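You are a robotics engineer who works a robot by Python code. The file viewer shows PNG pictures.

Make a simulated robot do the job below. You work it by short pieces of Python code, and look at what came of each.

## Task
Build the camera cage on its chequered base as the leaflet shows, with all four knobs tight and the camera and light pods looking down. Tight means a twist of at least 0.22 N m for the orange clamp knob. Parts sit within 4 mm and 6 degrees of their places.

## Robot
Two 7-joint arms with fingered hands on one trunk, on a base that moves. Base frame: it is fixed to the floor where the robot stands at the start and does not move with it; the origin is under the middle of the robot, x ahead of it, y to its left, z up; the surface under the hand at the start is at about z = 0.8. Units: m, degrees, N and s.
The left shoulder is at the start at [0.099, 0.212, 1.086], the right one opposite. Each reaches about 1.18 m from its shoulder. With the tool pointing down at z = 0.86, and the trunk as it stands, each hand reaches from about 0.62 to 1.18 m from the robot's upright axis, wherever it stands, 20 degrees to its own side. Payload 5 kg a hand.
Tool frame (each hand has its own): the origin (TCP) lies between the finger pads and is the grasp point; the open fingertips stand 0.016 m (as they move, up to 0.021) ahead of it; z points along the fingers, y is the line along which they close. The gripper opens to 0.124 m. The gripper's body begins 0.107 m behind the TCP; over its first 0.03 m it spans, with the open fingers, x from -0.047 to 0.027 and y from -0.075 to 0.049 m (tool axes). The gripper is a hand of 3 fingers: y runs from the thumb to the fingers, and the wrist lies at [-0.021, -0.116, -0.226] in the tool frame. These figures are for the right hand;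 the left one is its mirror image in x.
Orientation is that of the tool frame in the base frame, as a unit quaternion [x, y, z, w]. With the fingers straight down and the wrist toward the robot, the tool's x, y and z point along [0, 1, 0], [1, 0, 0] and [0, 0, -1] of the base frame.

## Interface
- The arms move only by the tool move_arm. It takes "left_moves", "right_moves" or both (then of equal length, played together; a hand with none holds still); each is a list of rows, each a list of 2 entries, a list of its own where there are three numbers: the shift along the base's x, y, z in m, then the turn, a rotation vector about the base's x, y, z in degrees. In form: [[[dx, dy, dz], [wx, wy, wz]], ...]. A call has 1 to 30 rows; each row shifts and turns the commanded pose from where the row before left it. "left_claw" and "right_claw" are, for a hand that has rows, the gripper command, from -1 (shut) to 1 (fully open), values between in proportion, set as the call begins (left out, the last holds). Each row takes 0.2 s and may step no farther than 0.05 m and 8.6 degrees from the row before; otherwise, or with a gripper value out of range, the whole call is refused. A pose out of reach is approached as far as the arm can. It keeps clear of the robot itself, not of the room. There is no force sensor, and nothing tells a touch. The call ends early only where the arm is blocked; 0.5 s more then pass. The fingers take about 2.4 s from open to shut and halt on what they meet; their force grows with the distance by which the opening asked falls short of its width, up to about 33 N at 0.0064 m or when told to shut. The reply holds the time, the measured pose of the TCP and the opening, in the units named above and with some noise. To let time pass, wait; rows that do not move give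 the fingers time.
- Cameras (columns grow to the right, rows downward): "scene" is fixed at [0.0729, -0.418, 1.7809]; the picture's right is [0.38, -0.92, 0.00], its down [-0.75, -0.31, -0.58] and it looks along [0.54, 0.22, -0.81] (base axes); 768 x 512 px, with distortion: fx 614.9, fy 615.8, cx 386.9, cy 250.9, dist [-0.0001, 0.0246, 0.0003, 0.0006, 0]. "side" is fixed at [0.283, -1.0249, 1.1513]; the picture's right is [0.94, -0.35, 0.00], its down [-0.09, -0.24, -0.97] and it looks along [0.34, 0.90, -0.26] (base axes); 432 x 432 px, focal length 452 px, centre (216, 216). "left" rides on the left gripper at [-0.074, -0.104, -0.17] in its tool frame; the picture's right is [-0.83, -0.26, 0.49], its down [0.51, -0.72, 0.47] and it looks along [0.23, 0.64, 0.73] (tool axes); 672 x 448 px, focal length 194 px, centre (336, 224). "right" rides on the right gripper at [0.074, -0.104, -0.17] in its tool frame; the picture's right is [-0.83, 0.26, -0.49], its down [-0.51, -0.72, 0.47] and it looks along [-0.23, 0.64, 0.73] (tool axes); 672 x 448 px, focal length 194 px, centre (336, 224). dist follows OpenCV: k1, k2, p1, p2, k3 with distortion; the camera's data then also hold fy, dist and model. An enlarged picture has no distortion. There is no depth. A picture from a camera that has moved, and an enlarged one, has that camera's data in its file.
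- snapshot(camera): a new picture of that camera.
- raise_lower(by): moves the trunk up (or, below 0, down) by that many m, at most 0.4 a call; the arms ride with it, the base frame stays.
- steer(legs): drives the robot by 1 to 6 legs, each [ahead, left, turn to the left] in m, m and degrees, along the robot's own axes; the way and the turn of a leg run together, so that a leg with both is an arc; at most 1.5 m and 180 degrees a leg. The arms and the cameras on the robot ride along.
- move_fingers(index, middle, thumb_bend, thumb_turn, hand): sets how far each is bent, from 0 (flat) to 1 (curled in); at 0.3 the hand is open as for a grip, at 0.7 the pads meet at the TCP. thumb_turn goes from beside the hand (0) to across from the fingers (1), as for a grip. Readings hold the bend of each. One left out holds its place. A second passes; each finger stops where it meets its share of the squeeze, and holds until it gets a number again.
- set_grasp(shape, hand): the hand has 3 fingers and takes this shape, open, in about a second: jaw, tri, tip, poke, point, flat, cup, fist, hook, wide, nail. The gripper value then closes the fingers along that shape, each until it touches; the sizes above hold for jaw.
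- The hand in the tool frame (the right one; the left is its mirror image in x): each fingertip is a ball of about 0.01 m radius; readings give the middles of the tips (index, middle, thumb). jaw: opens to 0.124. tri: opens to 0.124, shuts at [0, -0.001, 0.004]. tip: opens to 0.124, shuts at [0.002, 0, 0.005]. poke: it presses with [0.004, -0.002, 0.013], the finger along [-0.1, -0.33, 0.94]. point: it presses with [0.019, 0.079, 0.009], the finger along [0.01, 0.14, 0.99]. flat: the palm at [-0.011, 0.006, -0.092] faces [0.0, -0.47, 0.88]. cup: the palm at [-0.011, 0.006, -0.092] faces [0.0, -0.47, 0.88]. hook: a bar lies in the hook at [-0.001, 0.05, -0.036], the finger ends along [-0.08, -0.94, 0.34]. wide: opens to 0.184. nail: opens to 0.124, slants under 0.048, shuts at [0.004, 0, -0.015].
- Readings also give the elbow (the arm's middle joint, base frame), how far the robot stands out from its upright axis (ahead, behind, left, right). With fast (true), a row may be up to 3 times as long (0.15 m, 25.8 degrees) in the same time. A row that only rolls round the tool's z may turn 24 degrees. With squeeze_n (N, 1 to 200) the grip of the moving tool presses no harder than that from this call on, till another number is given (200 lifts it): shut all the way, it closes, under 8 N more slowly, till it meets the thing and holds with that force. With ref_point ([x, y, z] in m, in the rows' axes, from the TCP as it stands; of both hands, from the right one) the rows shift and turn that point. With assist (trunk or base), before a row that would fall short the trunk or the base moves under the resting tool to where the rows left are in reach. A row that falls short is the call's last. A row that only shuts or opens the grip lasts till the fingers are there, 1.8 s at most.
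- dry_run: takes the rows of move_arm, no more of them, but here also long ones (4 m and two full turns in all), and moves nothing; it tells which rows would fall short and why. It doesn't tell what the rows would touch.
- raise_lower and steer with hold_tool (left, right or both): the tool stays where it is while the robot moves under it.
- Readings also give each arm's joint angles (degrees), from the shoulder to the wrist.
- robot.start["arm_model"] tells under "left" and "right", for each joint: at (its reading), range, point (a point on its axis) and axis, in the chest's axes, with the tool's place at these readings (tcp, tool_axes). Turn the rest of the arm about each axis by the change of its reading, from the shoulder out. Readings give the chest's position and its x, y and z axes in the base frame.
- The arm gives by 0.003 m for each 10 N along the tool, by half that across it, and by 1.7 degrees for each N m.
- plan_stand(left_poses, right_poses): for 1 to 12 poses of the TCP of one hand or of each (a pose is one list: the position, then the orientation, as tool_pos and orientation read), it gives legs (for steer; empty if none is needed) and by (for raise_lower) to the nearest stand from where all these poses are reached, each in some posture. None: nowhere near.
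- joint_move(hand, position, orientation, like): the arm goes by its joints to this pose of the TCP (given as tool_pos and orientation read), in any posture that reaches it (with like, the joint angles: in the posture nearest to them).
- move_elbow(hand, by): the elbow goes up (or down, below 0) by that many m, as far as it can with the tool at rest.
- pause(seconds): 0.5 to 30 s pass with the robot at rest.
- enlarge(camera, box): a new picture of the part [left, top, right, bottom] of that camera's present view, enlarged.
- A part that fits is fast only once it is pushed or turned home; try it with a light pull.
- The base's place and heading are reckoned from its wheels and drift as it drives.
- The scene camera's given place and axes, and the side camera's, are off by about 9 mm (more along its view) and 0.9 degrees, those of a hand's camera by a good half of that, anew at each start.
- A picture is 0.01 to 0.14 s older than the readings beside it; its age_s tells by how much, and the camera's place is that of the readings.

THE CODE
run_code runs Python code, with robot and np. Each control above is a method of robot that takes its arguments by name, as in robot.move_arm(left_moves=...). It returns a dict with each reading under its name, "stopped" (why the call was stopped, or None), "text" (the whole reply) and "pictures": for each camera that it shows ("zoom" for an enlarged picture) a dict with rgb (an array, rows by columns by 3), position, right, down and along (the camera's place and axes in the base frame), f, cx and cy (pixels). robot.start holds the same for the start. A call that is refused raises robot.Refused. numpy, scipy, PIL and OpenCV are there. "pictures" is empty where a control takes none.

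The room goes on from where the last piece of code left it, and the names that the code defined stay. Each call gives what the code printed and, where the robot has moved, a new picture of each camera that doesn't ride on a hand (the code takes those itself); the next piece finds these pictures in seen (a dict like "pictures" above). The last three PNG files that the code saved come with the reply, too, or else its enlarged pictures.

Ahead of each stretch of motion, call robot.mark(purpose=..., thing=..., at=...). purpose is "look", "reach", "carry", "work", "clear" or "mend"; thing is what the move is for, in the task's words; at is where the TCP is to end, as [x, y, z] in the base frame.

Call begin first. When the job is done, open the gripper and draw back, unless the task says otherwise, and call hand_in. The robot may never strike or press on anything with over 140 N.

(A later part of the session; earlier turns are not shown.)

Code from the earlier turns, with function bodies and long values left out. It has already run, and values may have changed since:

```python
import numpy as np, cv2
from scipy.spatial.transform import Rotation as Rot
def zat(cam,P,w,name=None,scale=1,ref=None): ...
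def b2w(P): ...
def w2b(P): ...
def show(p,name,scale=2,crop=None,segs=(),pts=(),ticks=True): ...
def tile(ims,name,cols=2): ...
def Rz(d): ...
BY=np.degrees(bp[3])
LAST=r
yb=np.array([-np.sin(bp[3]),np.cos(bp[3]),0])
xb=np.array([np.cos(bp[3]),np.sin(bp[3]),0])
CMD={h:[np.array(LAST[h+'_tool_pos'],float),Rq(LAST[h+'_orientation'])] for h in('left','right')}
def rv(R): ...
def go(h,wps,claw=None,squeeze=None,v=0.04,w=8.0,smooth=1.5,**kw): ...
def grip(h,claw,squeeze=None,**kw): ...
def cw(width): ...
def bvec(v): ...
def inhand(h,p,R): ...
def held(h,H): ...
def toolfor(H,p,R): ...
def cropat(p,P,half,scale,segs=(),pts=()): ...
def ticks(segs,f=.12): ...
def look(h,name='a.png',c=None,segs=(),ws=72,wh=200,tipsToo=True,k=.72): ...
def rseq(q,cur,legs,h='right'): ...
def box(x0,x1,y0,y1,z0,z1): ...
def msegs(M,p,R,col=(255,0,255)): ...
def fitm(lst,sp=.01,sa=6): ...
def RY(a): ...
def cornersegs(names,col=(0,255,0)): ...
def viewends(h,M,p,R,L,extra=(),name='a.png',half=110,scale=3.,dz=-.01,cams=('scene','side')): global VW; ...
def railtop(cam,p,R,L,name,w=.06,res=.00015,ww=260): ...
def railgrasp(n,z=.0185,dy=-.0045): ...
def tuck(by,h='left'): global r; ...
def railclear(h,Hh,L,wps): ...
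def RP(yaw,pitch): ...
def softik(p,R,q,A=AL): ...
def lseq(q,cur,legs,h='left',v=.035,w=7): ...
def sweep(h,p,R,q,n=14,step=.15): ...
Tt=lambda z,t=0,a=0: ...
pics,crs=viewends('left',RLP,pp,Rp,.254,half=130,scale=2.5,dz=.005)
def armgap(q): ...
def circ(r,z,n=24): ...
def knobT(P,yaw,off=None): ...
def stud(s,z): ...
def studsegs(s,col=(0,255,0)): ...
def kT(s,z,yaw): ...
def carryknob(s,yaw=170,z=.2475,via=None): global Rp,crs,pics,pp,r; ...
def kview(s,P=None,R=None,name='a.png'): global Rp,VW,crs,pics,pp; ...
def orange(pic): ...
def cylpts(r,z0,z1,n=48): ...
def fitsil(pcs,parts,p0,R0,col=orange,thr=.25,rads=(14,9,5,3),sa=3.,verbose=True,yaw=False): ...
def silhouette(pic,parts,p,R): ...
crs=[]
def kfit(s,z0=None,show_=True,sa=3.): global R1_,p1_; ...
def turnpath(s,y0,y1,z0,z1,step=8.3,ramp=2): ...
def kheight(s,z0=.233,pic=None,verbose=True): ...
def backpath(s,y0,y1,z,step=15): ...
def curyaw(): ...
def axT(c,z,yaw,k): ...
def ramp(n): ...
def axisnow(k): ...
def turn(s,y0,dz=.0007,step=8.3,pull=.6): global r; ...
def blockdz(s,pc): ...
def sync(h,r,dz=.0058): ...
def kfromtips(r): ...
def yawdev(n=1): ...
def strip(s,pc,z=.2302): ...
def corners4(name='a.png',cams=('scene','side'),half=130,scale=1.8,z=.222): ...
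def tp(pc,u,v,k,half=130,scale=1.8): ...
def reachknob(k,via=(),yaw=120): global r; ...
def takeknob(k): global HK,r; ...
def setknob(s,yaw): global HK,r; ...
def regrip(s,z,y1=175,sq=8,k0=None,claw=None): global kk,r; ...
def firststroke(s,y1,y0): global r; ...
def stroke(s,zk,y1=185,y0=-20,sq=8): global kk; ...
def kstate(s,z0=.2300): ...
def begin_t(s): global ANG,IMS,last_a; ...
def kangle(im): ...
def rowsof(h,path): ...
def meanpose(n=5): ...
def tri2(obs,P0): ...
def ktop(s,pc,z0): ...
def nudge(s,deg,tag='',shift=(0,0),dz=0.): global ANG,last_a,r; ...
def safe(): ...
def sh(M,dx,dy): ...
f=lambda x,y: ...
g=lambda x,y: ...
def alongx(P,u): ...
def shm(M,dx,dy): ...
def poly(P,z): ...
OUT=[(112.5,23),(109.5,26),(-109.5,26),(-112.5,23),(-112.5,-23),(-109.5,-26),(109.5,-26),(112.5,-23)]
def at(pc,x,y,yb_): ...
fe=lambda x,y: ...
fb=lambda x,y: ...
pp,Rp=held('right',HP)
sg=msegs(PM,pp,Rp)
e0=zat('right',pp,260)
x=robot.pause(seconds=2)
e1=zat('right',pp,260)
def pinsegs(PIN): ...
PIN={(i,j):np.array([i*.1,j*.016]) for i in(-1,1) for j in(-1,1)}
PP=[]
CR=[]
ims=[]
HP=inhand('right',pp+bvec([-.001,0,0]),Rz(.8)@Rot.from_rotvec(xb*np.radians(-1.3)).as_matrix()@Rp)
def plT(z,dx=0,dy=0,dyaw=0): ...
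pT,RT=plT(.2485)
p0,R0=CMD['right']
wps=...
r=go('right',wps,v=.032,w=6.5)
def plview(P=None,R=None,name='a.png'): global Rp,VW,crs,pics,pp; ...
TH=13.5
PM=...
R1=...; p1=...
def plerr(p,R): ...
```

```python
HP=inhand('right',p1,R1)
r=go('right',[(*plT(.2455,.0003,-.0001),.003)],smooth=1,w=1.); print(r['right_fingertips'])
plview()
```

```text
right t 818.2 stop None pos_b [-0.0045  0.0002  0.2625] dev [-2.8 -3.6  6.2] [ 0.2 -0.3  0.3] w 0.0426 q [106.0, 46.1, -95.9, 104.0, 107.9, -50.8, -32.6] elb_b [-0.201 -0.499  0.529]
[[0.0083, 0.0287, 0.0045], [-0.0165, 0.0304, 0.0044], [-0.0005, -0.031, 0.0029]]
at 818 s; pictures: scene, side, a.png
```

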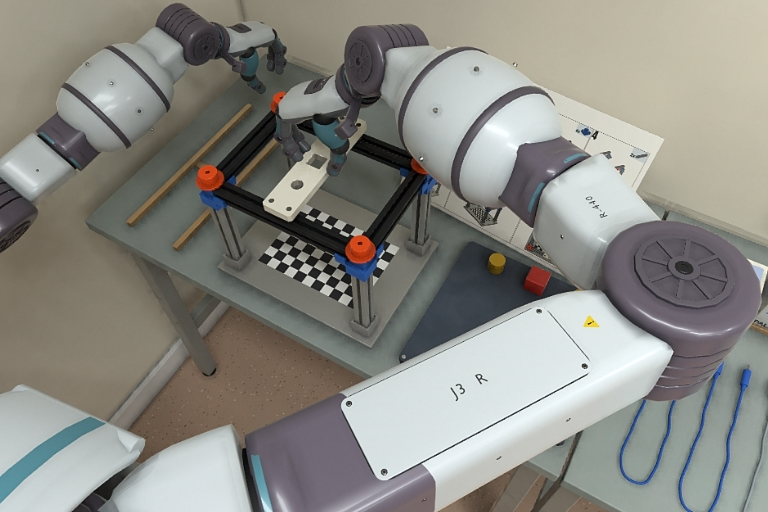

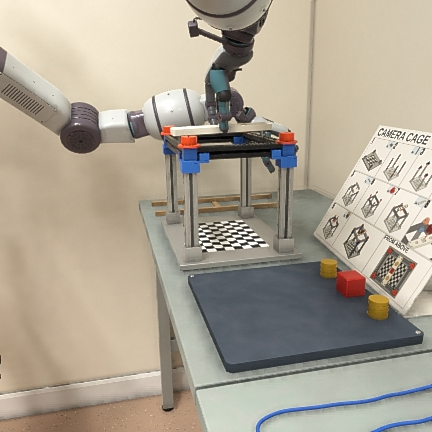

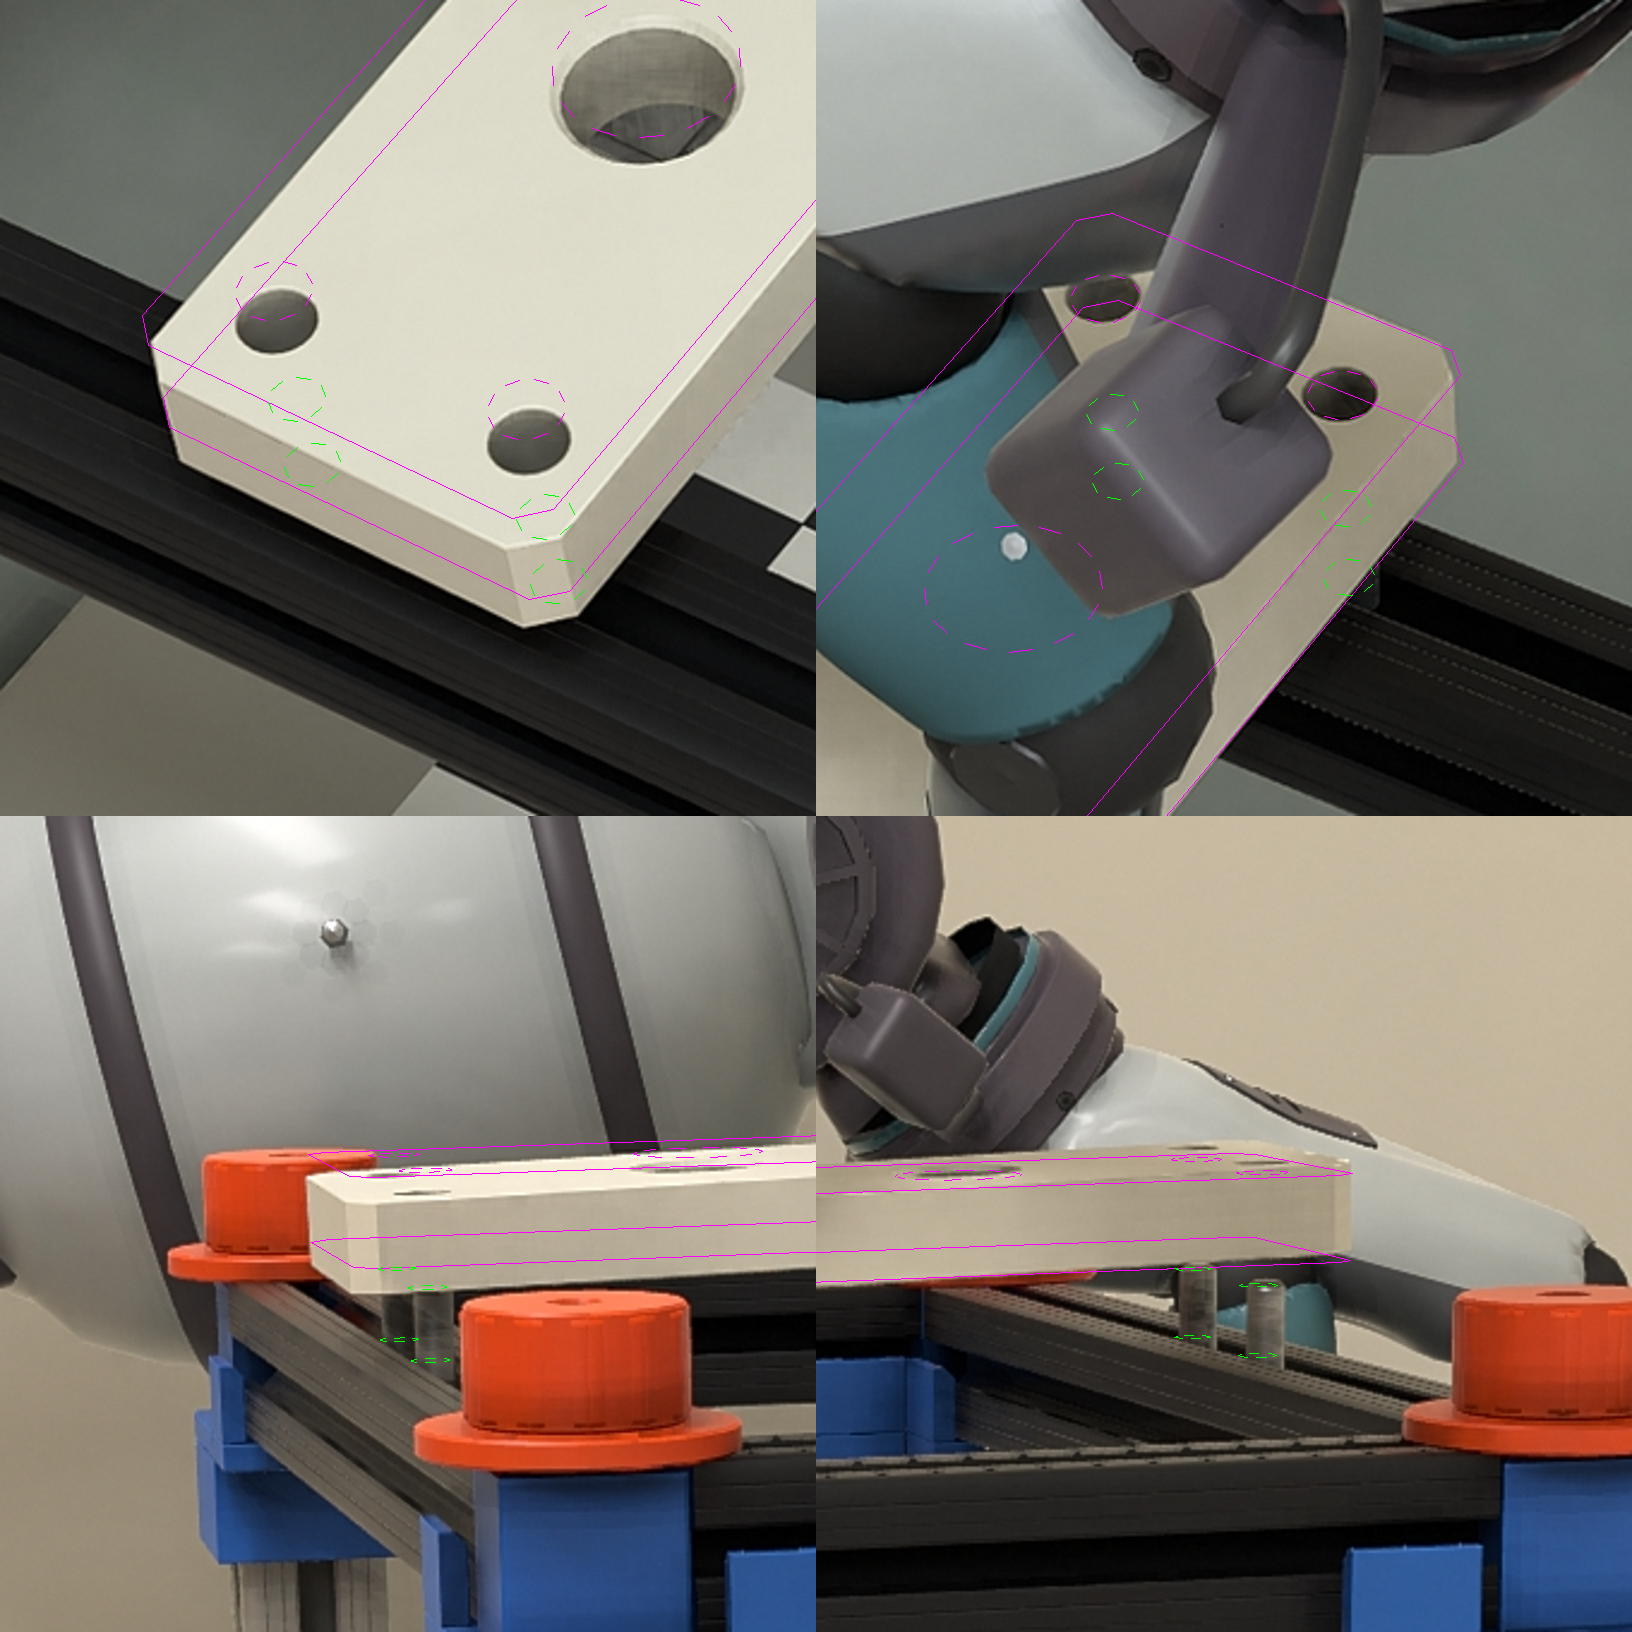

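```python
p1,R1=fitm([(0,(100,-16,TH),277,321),(0,(100,16,TH),529,441),(0,(55,0,TH),647,92),(0,(112.5,23,TH),507,548),(0,(109.5,26,TH),561,539),(0,(112.5,23,0),523,627),(0,(109.5,26,0),578,616),(0,(109.5,-26,TH),150,344),
 (1,(-100,16,TH),1341,395),(1,(-100,-16,TH),1103,298),(1,(-109.5,26,TH),1455,381),(1,(-112.5,23,TH),1443,347),
 (2,(109.5,26,TH),376,1203),(2,(109.5,26,0),376,1294),(2,(112.5,23,0),349,1293),(2,(112.5,-23,TH),309,1179),(2,(112.5,-23,0),311,1267),
 (3,(-112.5,23,TH),1351,1161),(3,(-109.5,26,0),1344,1253)])
plerr(p1,R1)
```

```text
shift_b mm [-0.53 -0.33 -1.27] rot_b [-0.07 -1.29  0.05] res px [0.6 1.4 1.4 3.7 1.8 4.9 1.5 1.6 0.6 0.1 3.7 2.3 3.1 0.7 1.1 2.  0.4 2.1 3.1]
at [-0.0002 -0.0004  0.2442]
centre [ -0.2  -0.4 244.2] rot_b [-0.07 -1.29  0.05]
  hole [-100.2   15.5  242. ]
  hole [-100.2  -16.5  242. ]
  hole [ 99.7  15.7 246.5]
  hole [ 99.8 -16.3 246.5]
at 818 s; pictures: none, as the robot has not moved
```

```python
HP=inhand('right',p1,Rot.from_rotvec(yb*np.radians(.6)).as_matrix()@R1)
r=go('right',[(*plT(.2410,.0002,-.0002),.002),(*plT(.2297,.0002,-.0002),.0025)],smooth=1,w=1.); print(r['right_fingertips'])
plview(b2w([.0002,-.0002,.230]),Rz(BY+180))
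```

```text
right t 820.1 stop None pos_b [-0.0021  0.0022  0.249 ] dev [-0.8 -2.1  7.2] [-0.2 -0.5  0.2] w 0.0426 q [104.8, 45.7, -96.0, 103.2, 107.6, -50.6, -33.0] elb_b [-0.201 -0.5    0.524]
[[0.0083, 0.0287, 0.0045], [-0.0165, 0.0304, 0.0044], [-0.0005, -0.031, 0.0029]]
at 820 s; pictures: scene, side, a.png
```

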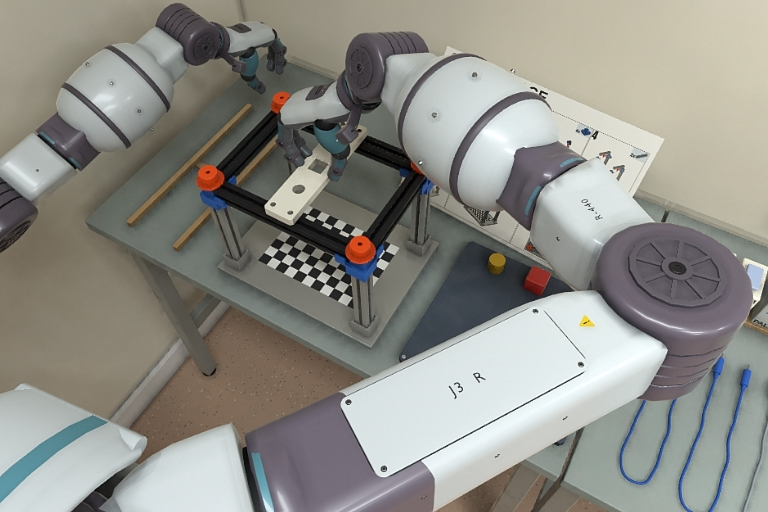

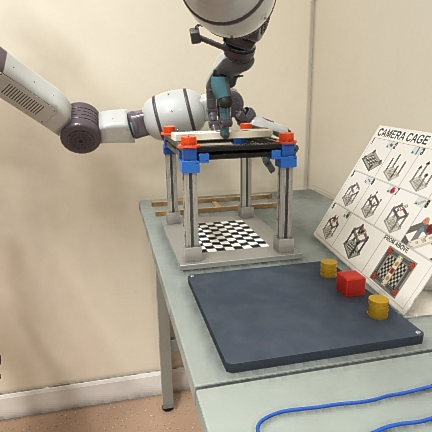

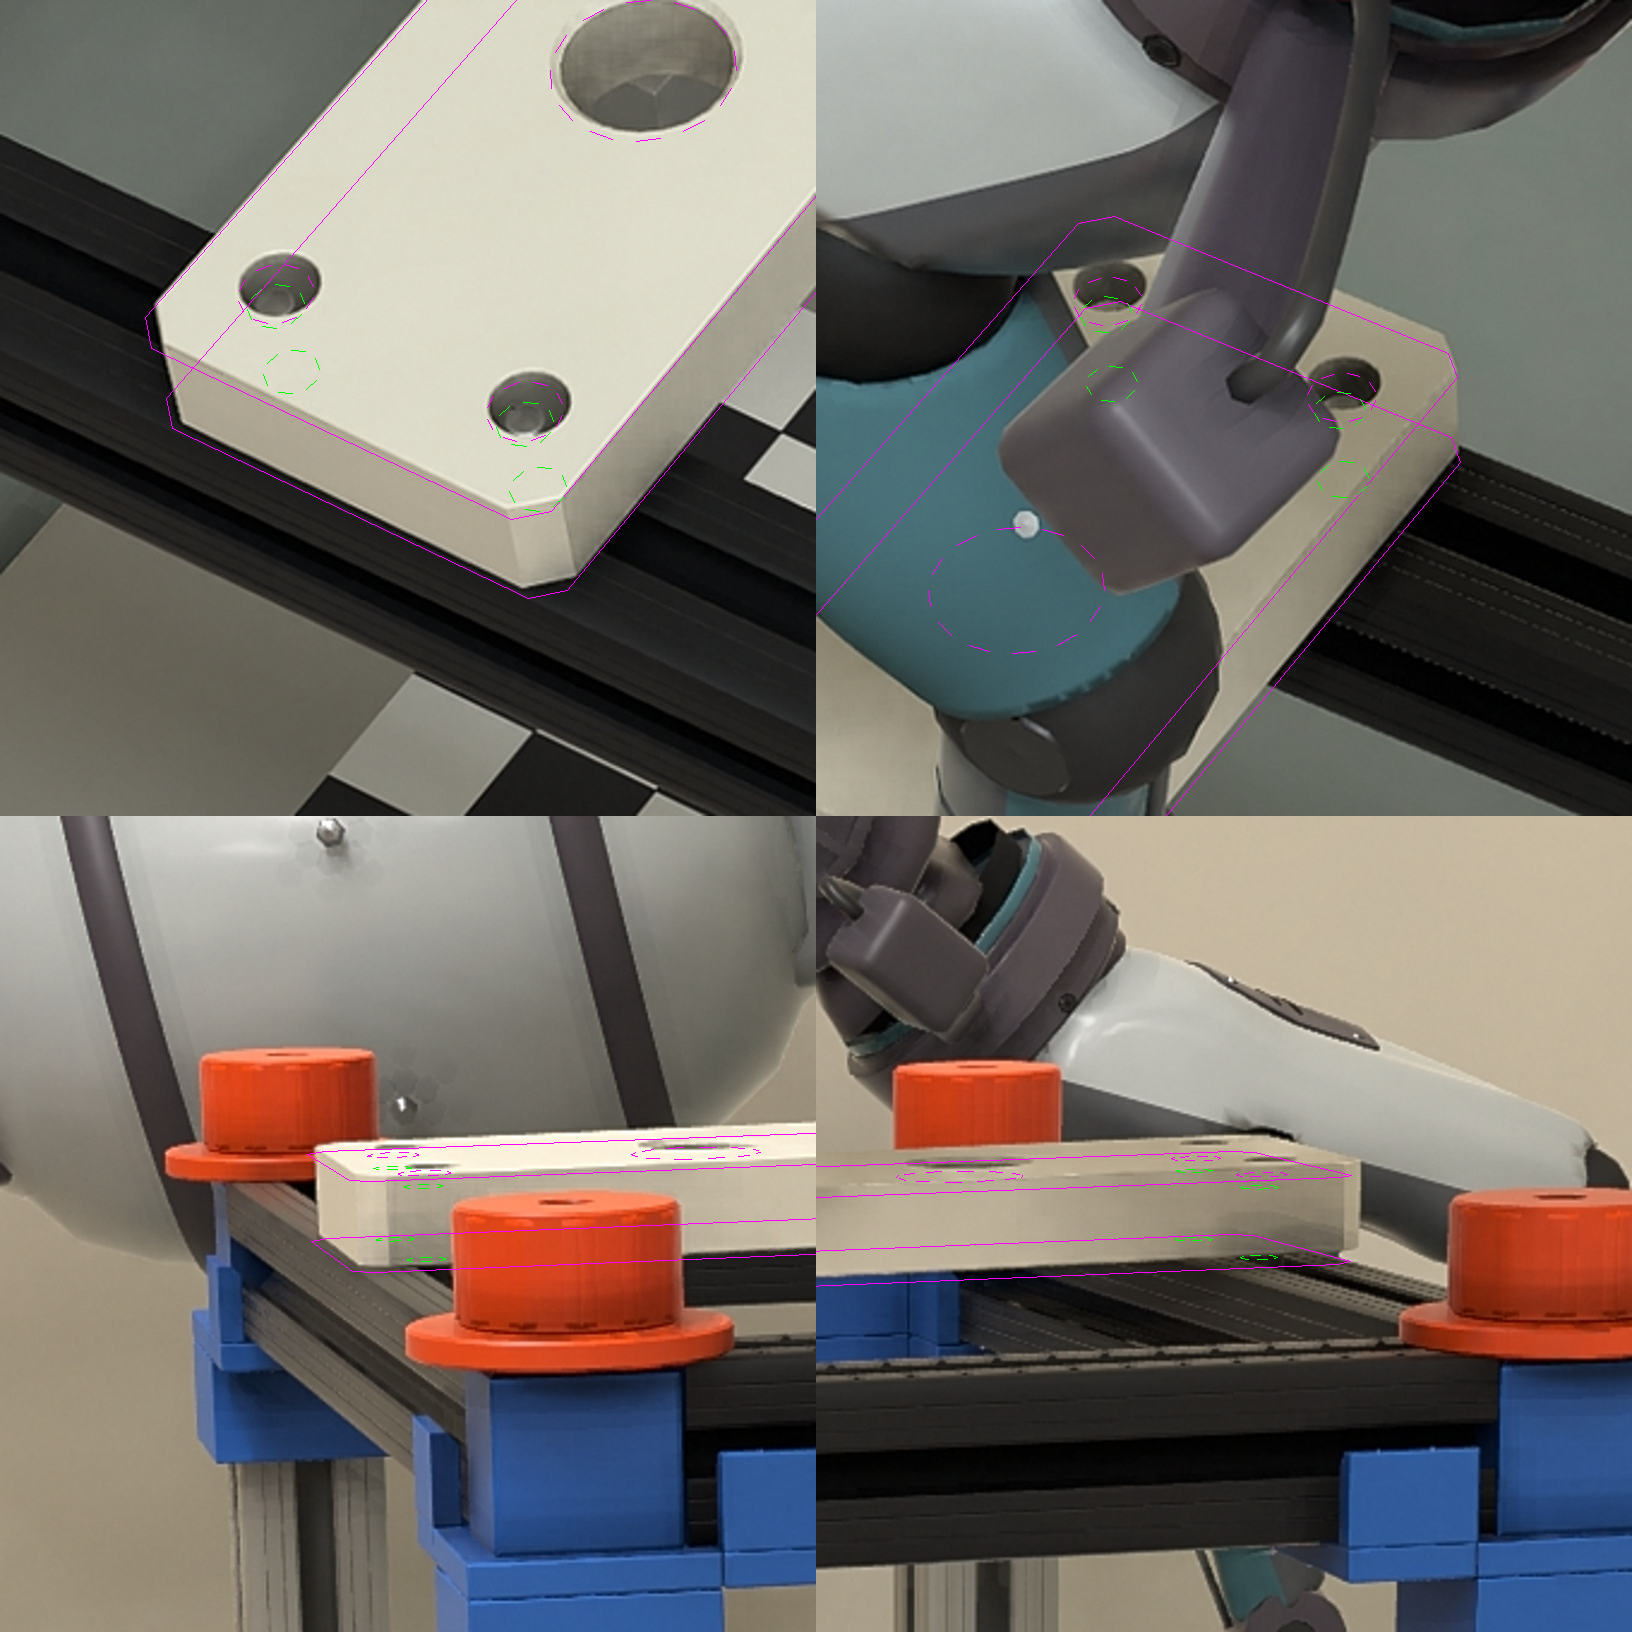

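```python
p0,R0=CMD['right']; robot.mark(purpose='work',thing='press the cream bridge plate home',at=(p0-[0,0,.005]).tolist())
r=go('right',[(p0+bvec([-.0005,0,-.0055]),R0,.002)],smooth=1); print(r['right_fingertips'])
plview(b2w([.0002,-.0002,.230]),Rz(BY+180))
```

```text
right t 821.3 stop None pos_b [-0.0027  0.0023  0.2473] dev [-0.9 -2.  11. ] [-0.2 -0.5  0.2] w 0.0425 q [104.6, 45.7, -96.0, 103.4, 107.3, -50.4, -32.8] elb_b [-0.2   -0.499  0.521]
[[0.0077, 0.0282, 0.0047], [-0.0165, 0.0304, 0.0044], [-0.0005, -0.031, 0.0029]]
at 821 s; pictures: scene, side, a.png
```

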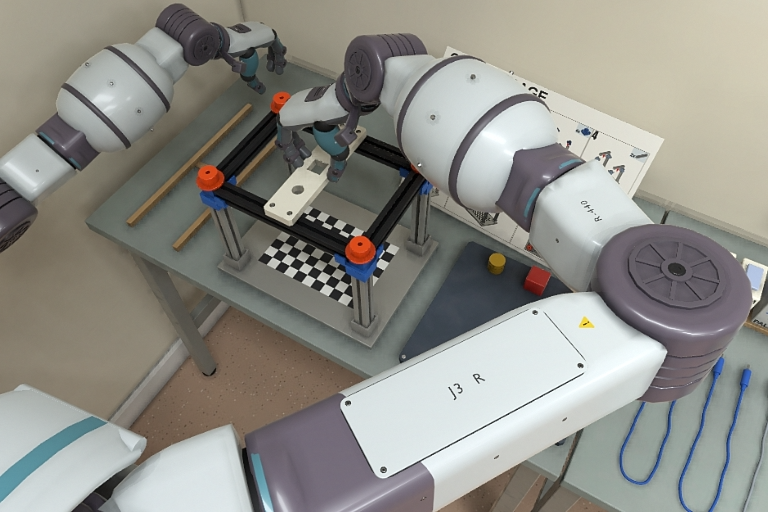

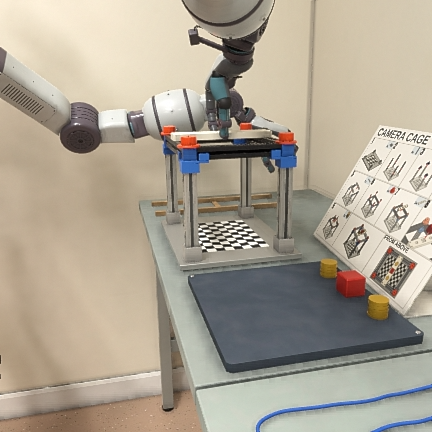

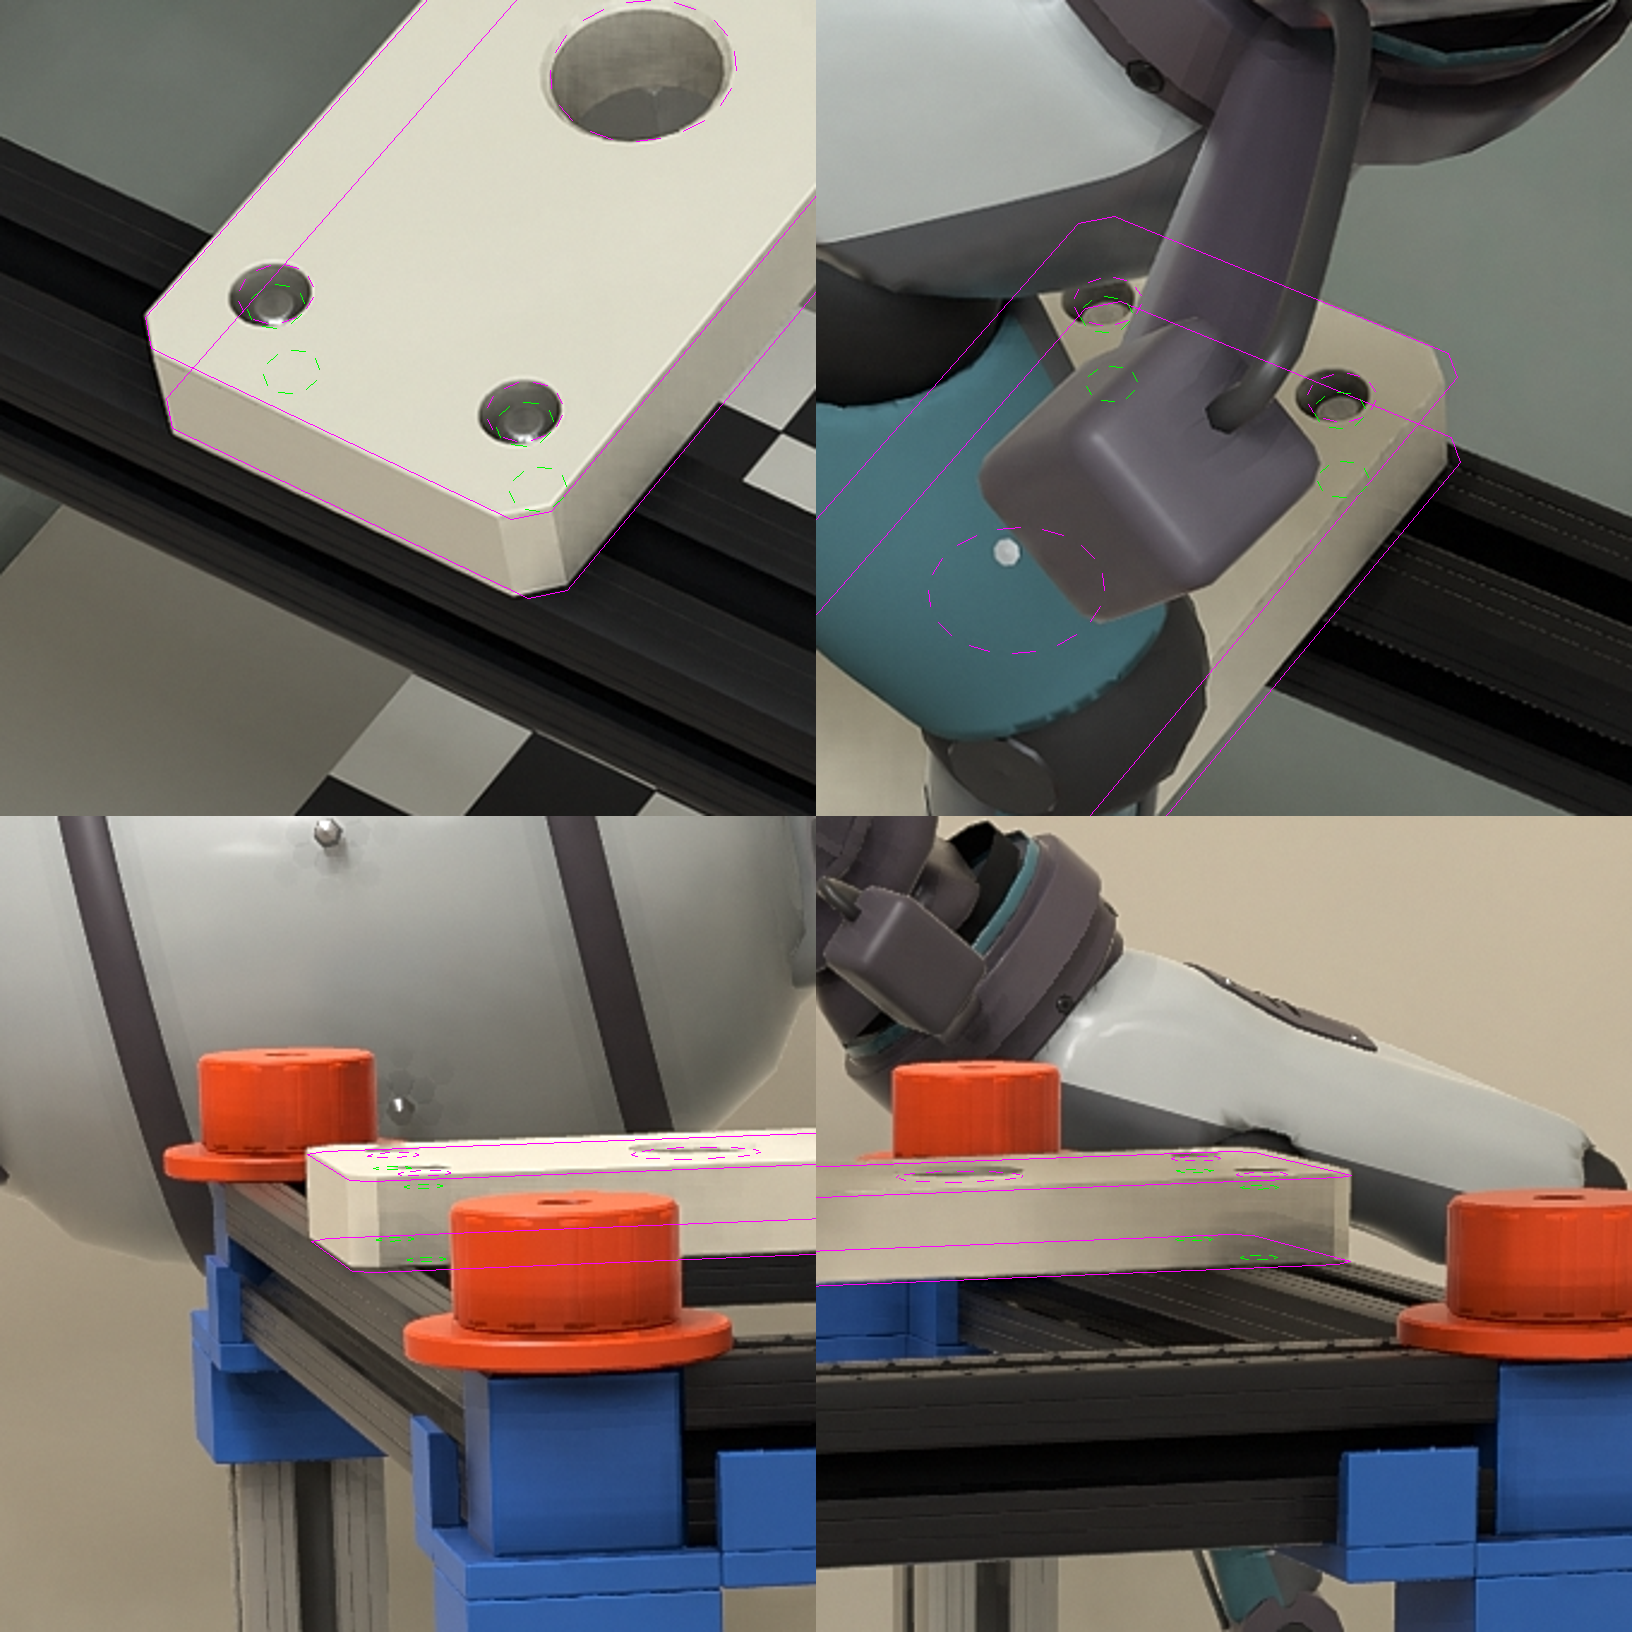

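```python
CC=np.array([.7404,-.4428,.8120]); RC=Rz(-7.1); p0,R0=CMD['right']; RG=RY(90)
gC=b2w([.1313-.0035-.001,-.369+.003,.0195])
robot.mark(purpose='reach',thing='red camera cube',at=gC.tolist())
wps=[(p0+[0,0,.005],R0,.003,3),(p0+[0,0,.05],R0,.02),(b2w([.06,-.24,.29]),RG),(gC+[0,0,.11],RG),(gC+[0,0,.036],RG,.02)]
rseq(np.radians(LAST['right_joint angles']),CMD['right'],[('k',wps)])
r=go('right',wps,claw=cw(.056),squeeze=8); sync('right',r); print(r['right_fingertips'])
CM=box(-17,17,-17,17,0,32.3); sg=msegs(CM,CC,RC)
a,b,e=look('right',c=CMD['right'][0]-[0,0,.02],segs=sg,ws=80,wh=220)
```

```text
k marg 36 err 0.000 [ 87  54 -92  62 128 -65 -90] elb [ 0.33 -0.58  1.24] los palm 0.051 | palm 0.096
right t 827.3 stop None pos_b [ 0.1234 -0.3664  0.0631] dev [-3.5  0.1  7.6] [ 0.1 -0.2 -0.1] w 0.056 q [86.6, 55.2, -90.7, 63.2, 127.3, -65.3, -89.7] elb_b [-0.269 -0.559  0.435]
[[0.0088, 0.0374, 0.005], [-0.0157, 0.0381, 0.0044], [-0.0014, -0.0391, 0.0031]]
at 827 s; pictures: scene, side, a.png
```

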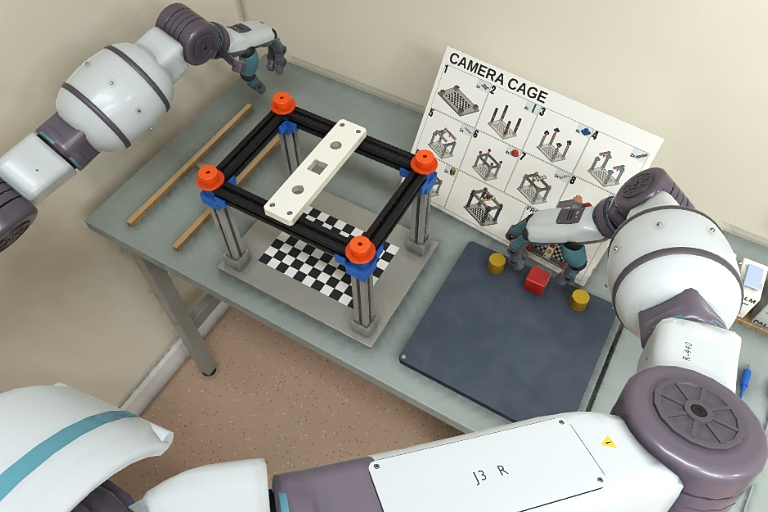

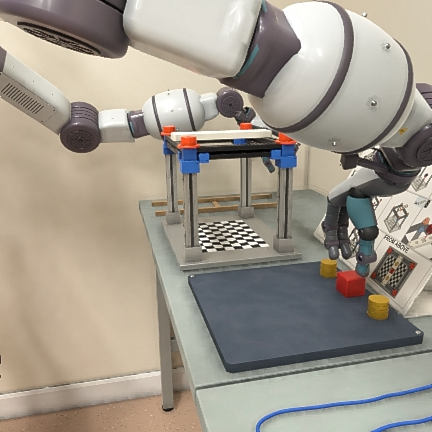

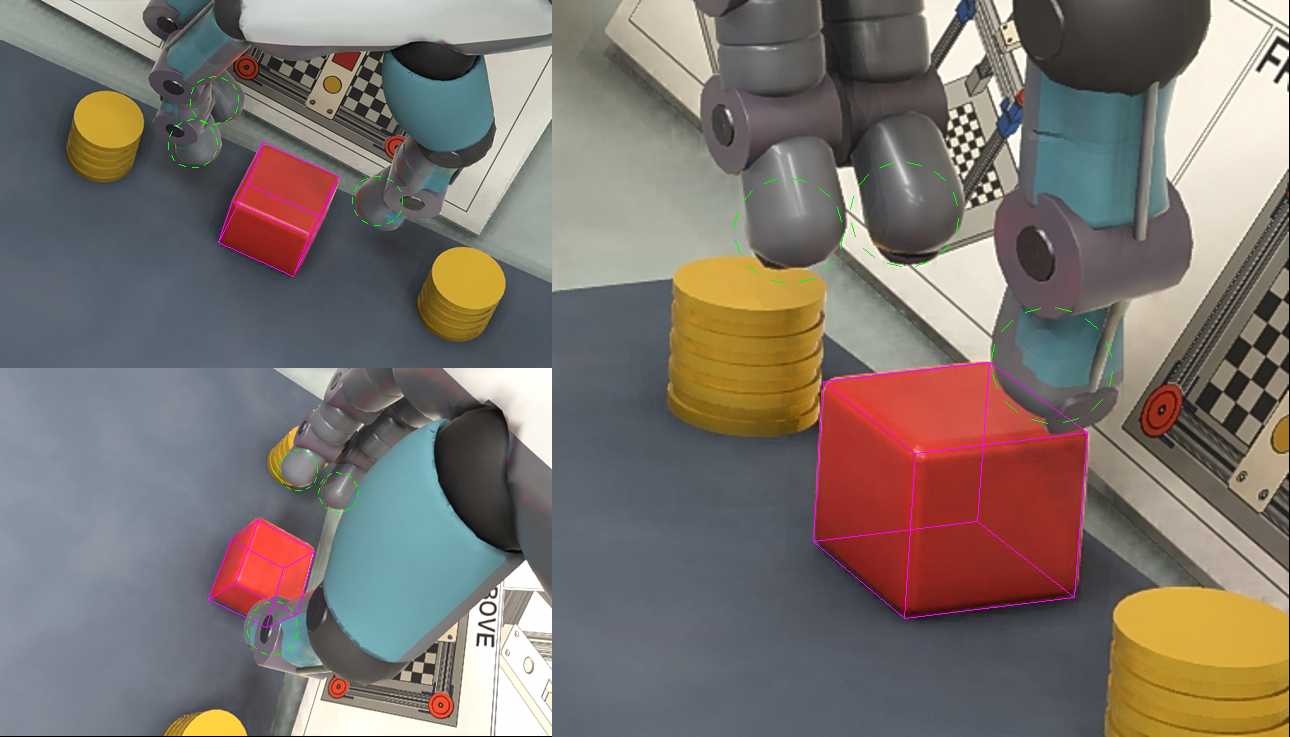

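```python
gC=b2w([.1272,-.3687,.0195])
r=go('right',[(gC+[0,0,.022],RG,.012),(gC,RG,.009)],claw=cw(.045),smooth=1)
r=grip('right',cw(.018),squeeze=9); print(r['right_fingertips'])
a,b,e=look('right',c=CMD['right'][0]-[0,0,.0],segs=sg,ws=80,wh=220)
PLP=b2w([.0,.0,.2304]); PLR=Rz(BY+180)
pc=zat('scene',PLP+[0,0,.013],140); show(pc,'b.png',2.2,segs=msegs(PM,PLP,PLR))
```

```text
right t 828.7 stop None pos_b [ 0.125  -0.372   0.0262] dev [-2.6 -3.   6.7] [ 0.1 -0.2 -0.1] w 0.0461 q [84.4, 53.3, -91.4, 59.4, 128.9, -64.2, -93.3] elb_b [-0.262 -0.549  0.416]
right t 829.8 stop None pos_b [ 0.1249 -0.3715  0.0264] dev [-2.6 -2.5  6.9] [ 0.2 -0.2 -0.1] w 0.0344 q [84.4, 53.3, -91.4, 59.5, 129.0, -64.2, -93.3] elb_b [-0.262 -0.549  0.416]
[[0.0088, 0.0274, 0.0048], [-0.0168, 0.0275, 0.0051], [-0.0005, -0.0256, 0.003]]
at 830 s; pictures: scene, side, a.png, b.png
```

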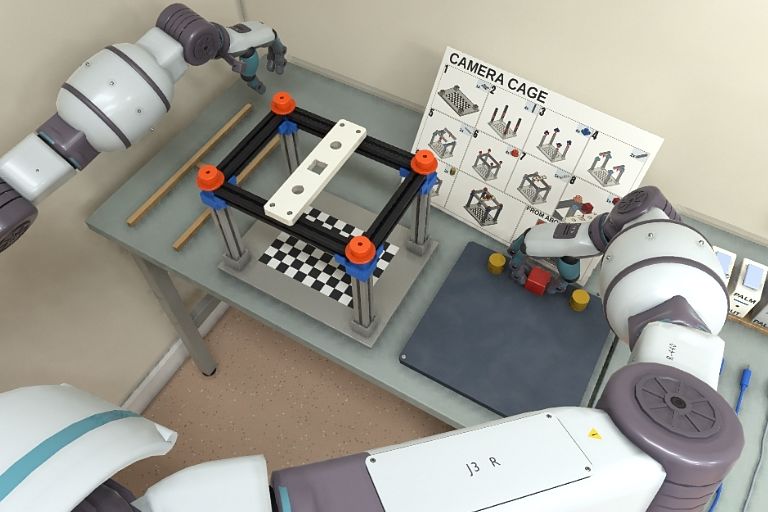

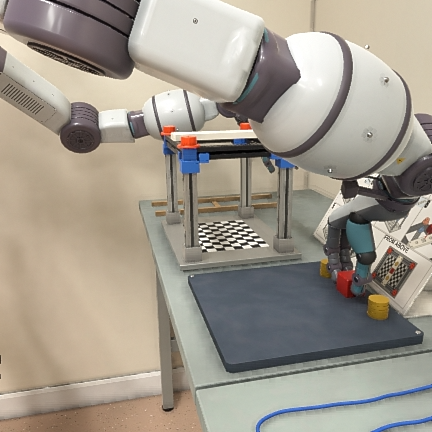

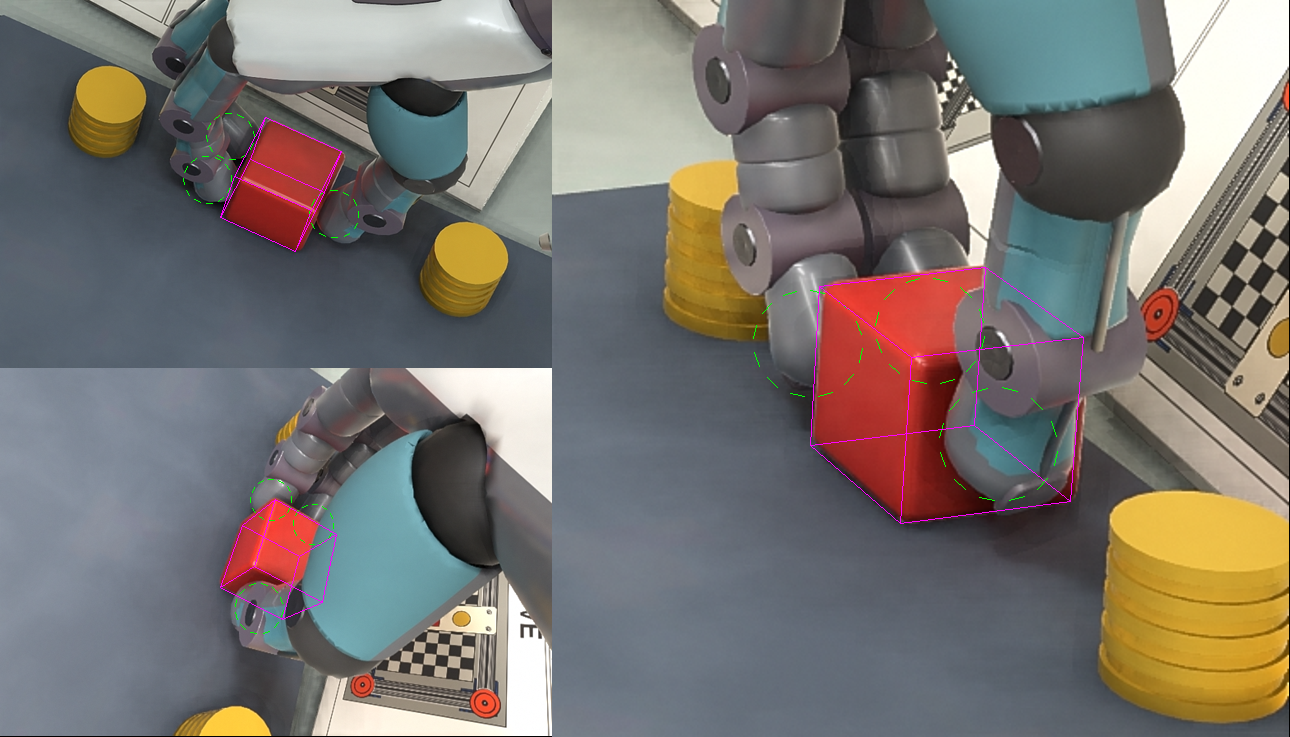

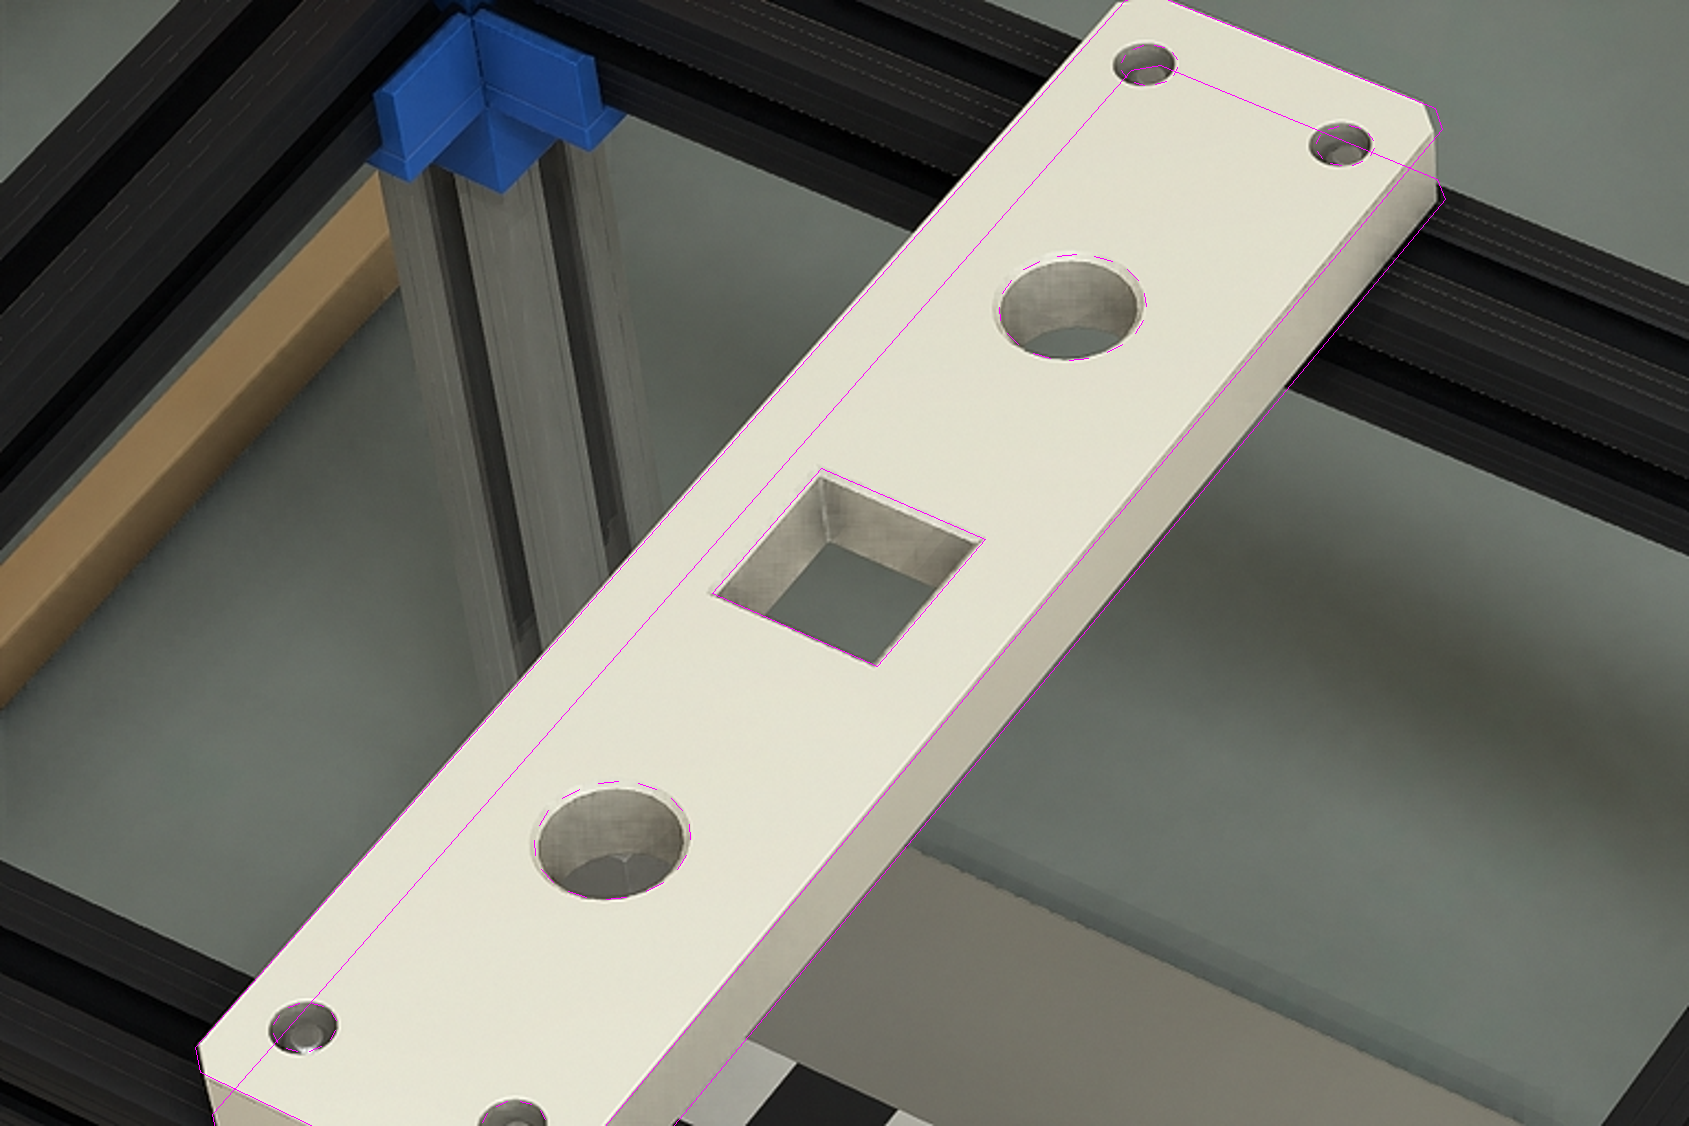

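```python
PLP=b2w([-.0001,.0004,.2304]); ZT=.2304+.0135
HC=inhand('right',CC,RC); p0,R0=CMD['right']
def cT(z,dx=0,dy=0): return toolfor(HC,b2w([-.0001+dx,.0004+dy,z]),Rz(BY))
pT,RT=cT(ZT+.022)
robot.mark(purpose='carry',thing='red camera cube into the square hole',at=cT(ZT)[0].tolist())
wps=[(p0+[0,0,.02],R0,.008),(p0+[0,0,.06],R0,.025),(b2w([.07,-.30,.28]),RT),(pT+bvec([.02,-.13,.024]),RT),(pT+bvec([0,-.03,.018]),RT,.025),(pT,RT,.012)]
rseq(np.radians(LAST['right_joint angles']),CMD['right'],[('k',wps)])
r=go('right',wps); print(r['right_fingertips'])
CM=box(-17,17,-17,17,0,32.3)+box(-11.5,11.5,-11.5,11.5,-10,0)
def podview(M,H,P=None,R=None,name='a.png',tgt=None):
    global pp,Rp,pics,crs,VW
    pp,Rp=held('right',H) if P is None else (P,R); ims=[];crs=[];pics=[]; c=pp+[0,0,.002]
    for cam,w in(('scene',128),('side',72),('right',190)):
        z=zat(cam,c,w); im,cr=cropat(z,c,150,650/300,segs=ticks(msegs(M,pp,Rp))+(msegs(PM,PLP,PLR,(0,255,0)) if cam!='right' else [])); ims.append(im); crs.append(cr); pics.append(z)
    tile(ims,name,3); VW=dict(half=150,scale=650/300,cols=3)
podview(CM,HC)
```

```text
k marg 35 err 0.000 [107  46 -95 104 109 -54 -32] elb [ 0.39 -0.53  1.35] los cam 0.051 | palm 0.099
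right t 834.8 stop None pos_b [-0.0057 -0.001   0.2917] dev [-1.8 -1.5  5.3] [ 0.1 -0.2  0. ] w 0.0337 q [107.4, 46.3, -94.3, 104.3, 108.8, -53.9, -31.3] elb_b [-0.203 -0.502  0.538]
[[0.0088, 0.0267, 0.0048], [-0.015, 0.0261, 0.0048], [0.0013, -0.0256, 0.0022]]
at 835 s; pictures: scene, side, a.png
```

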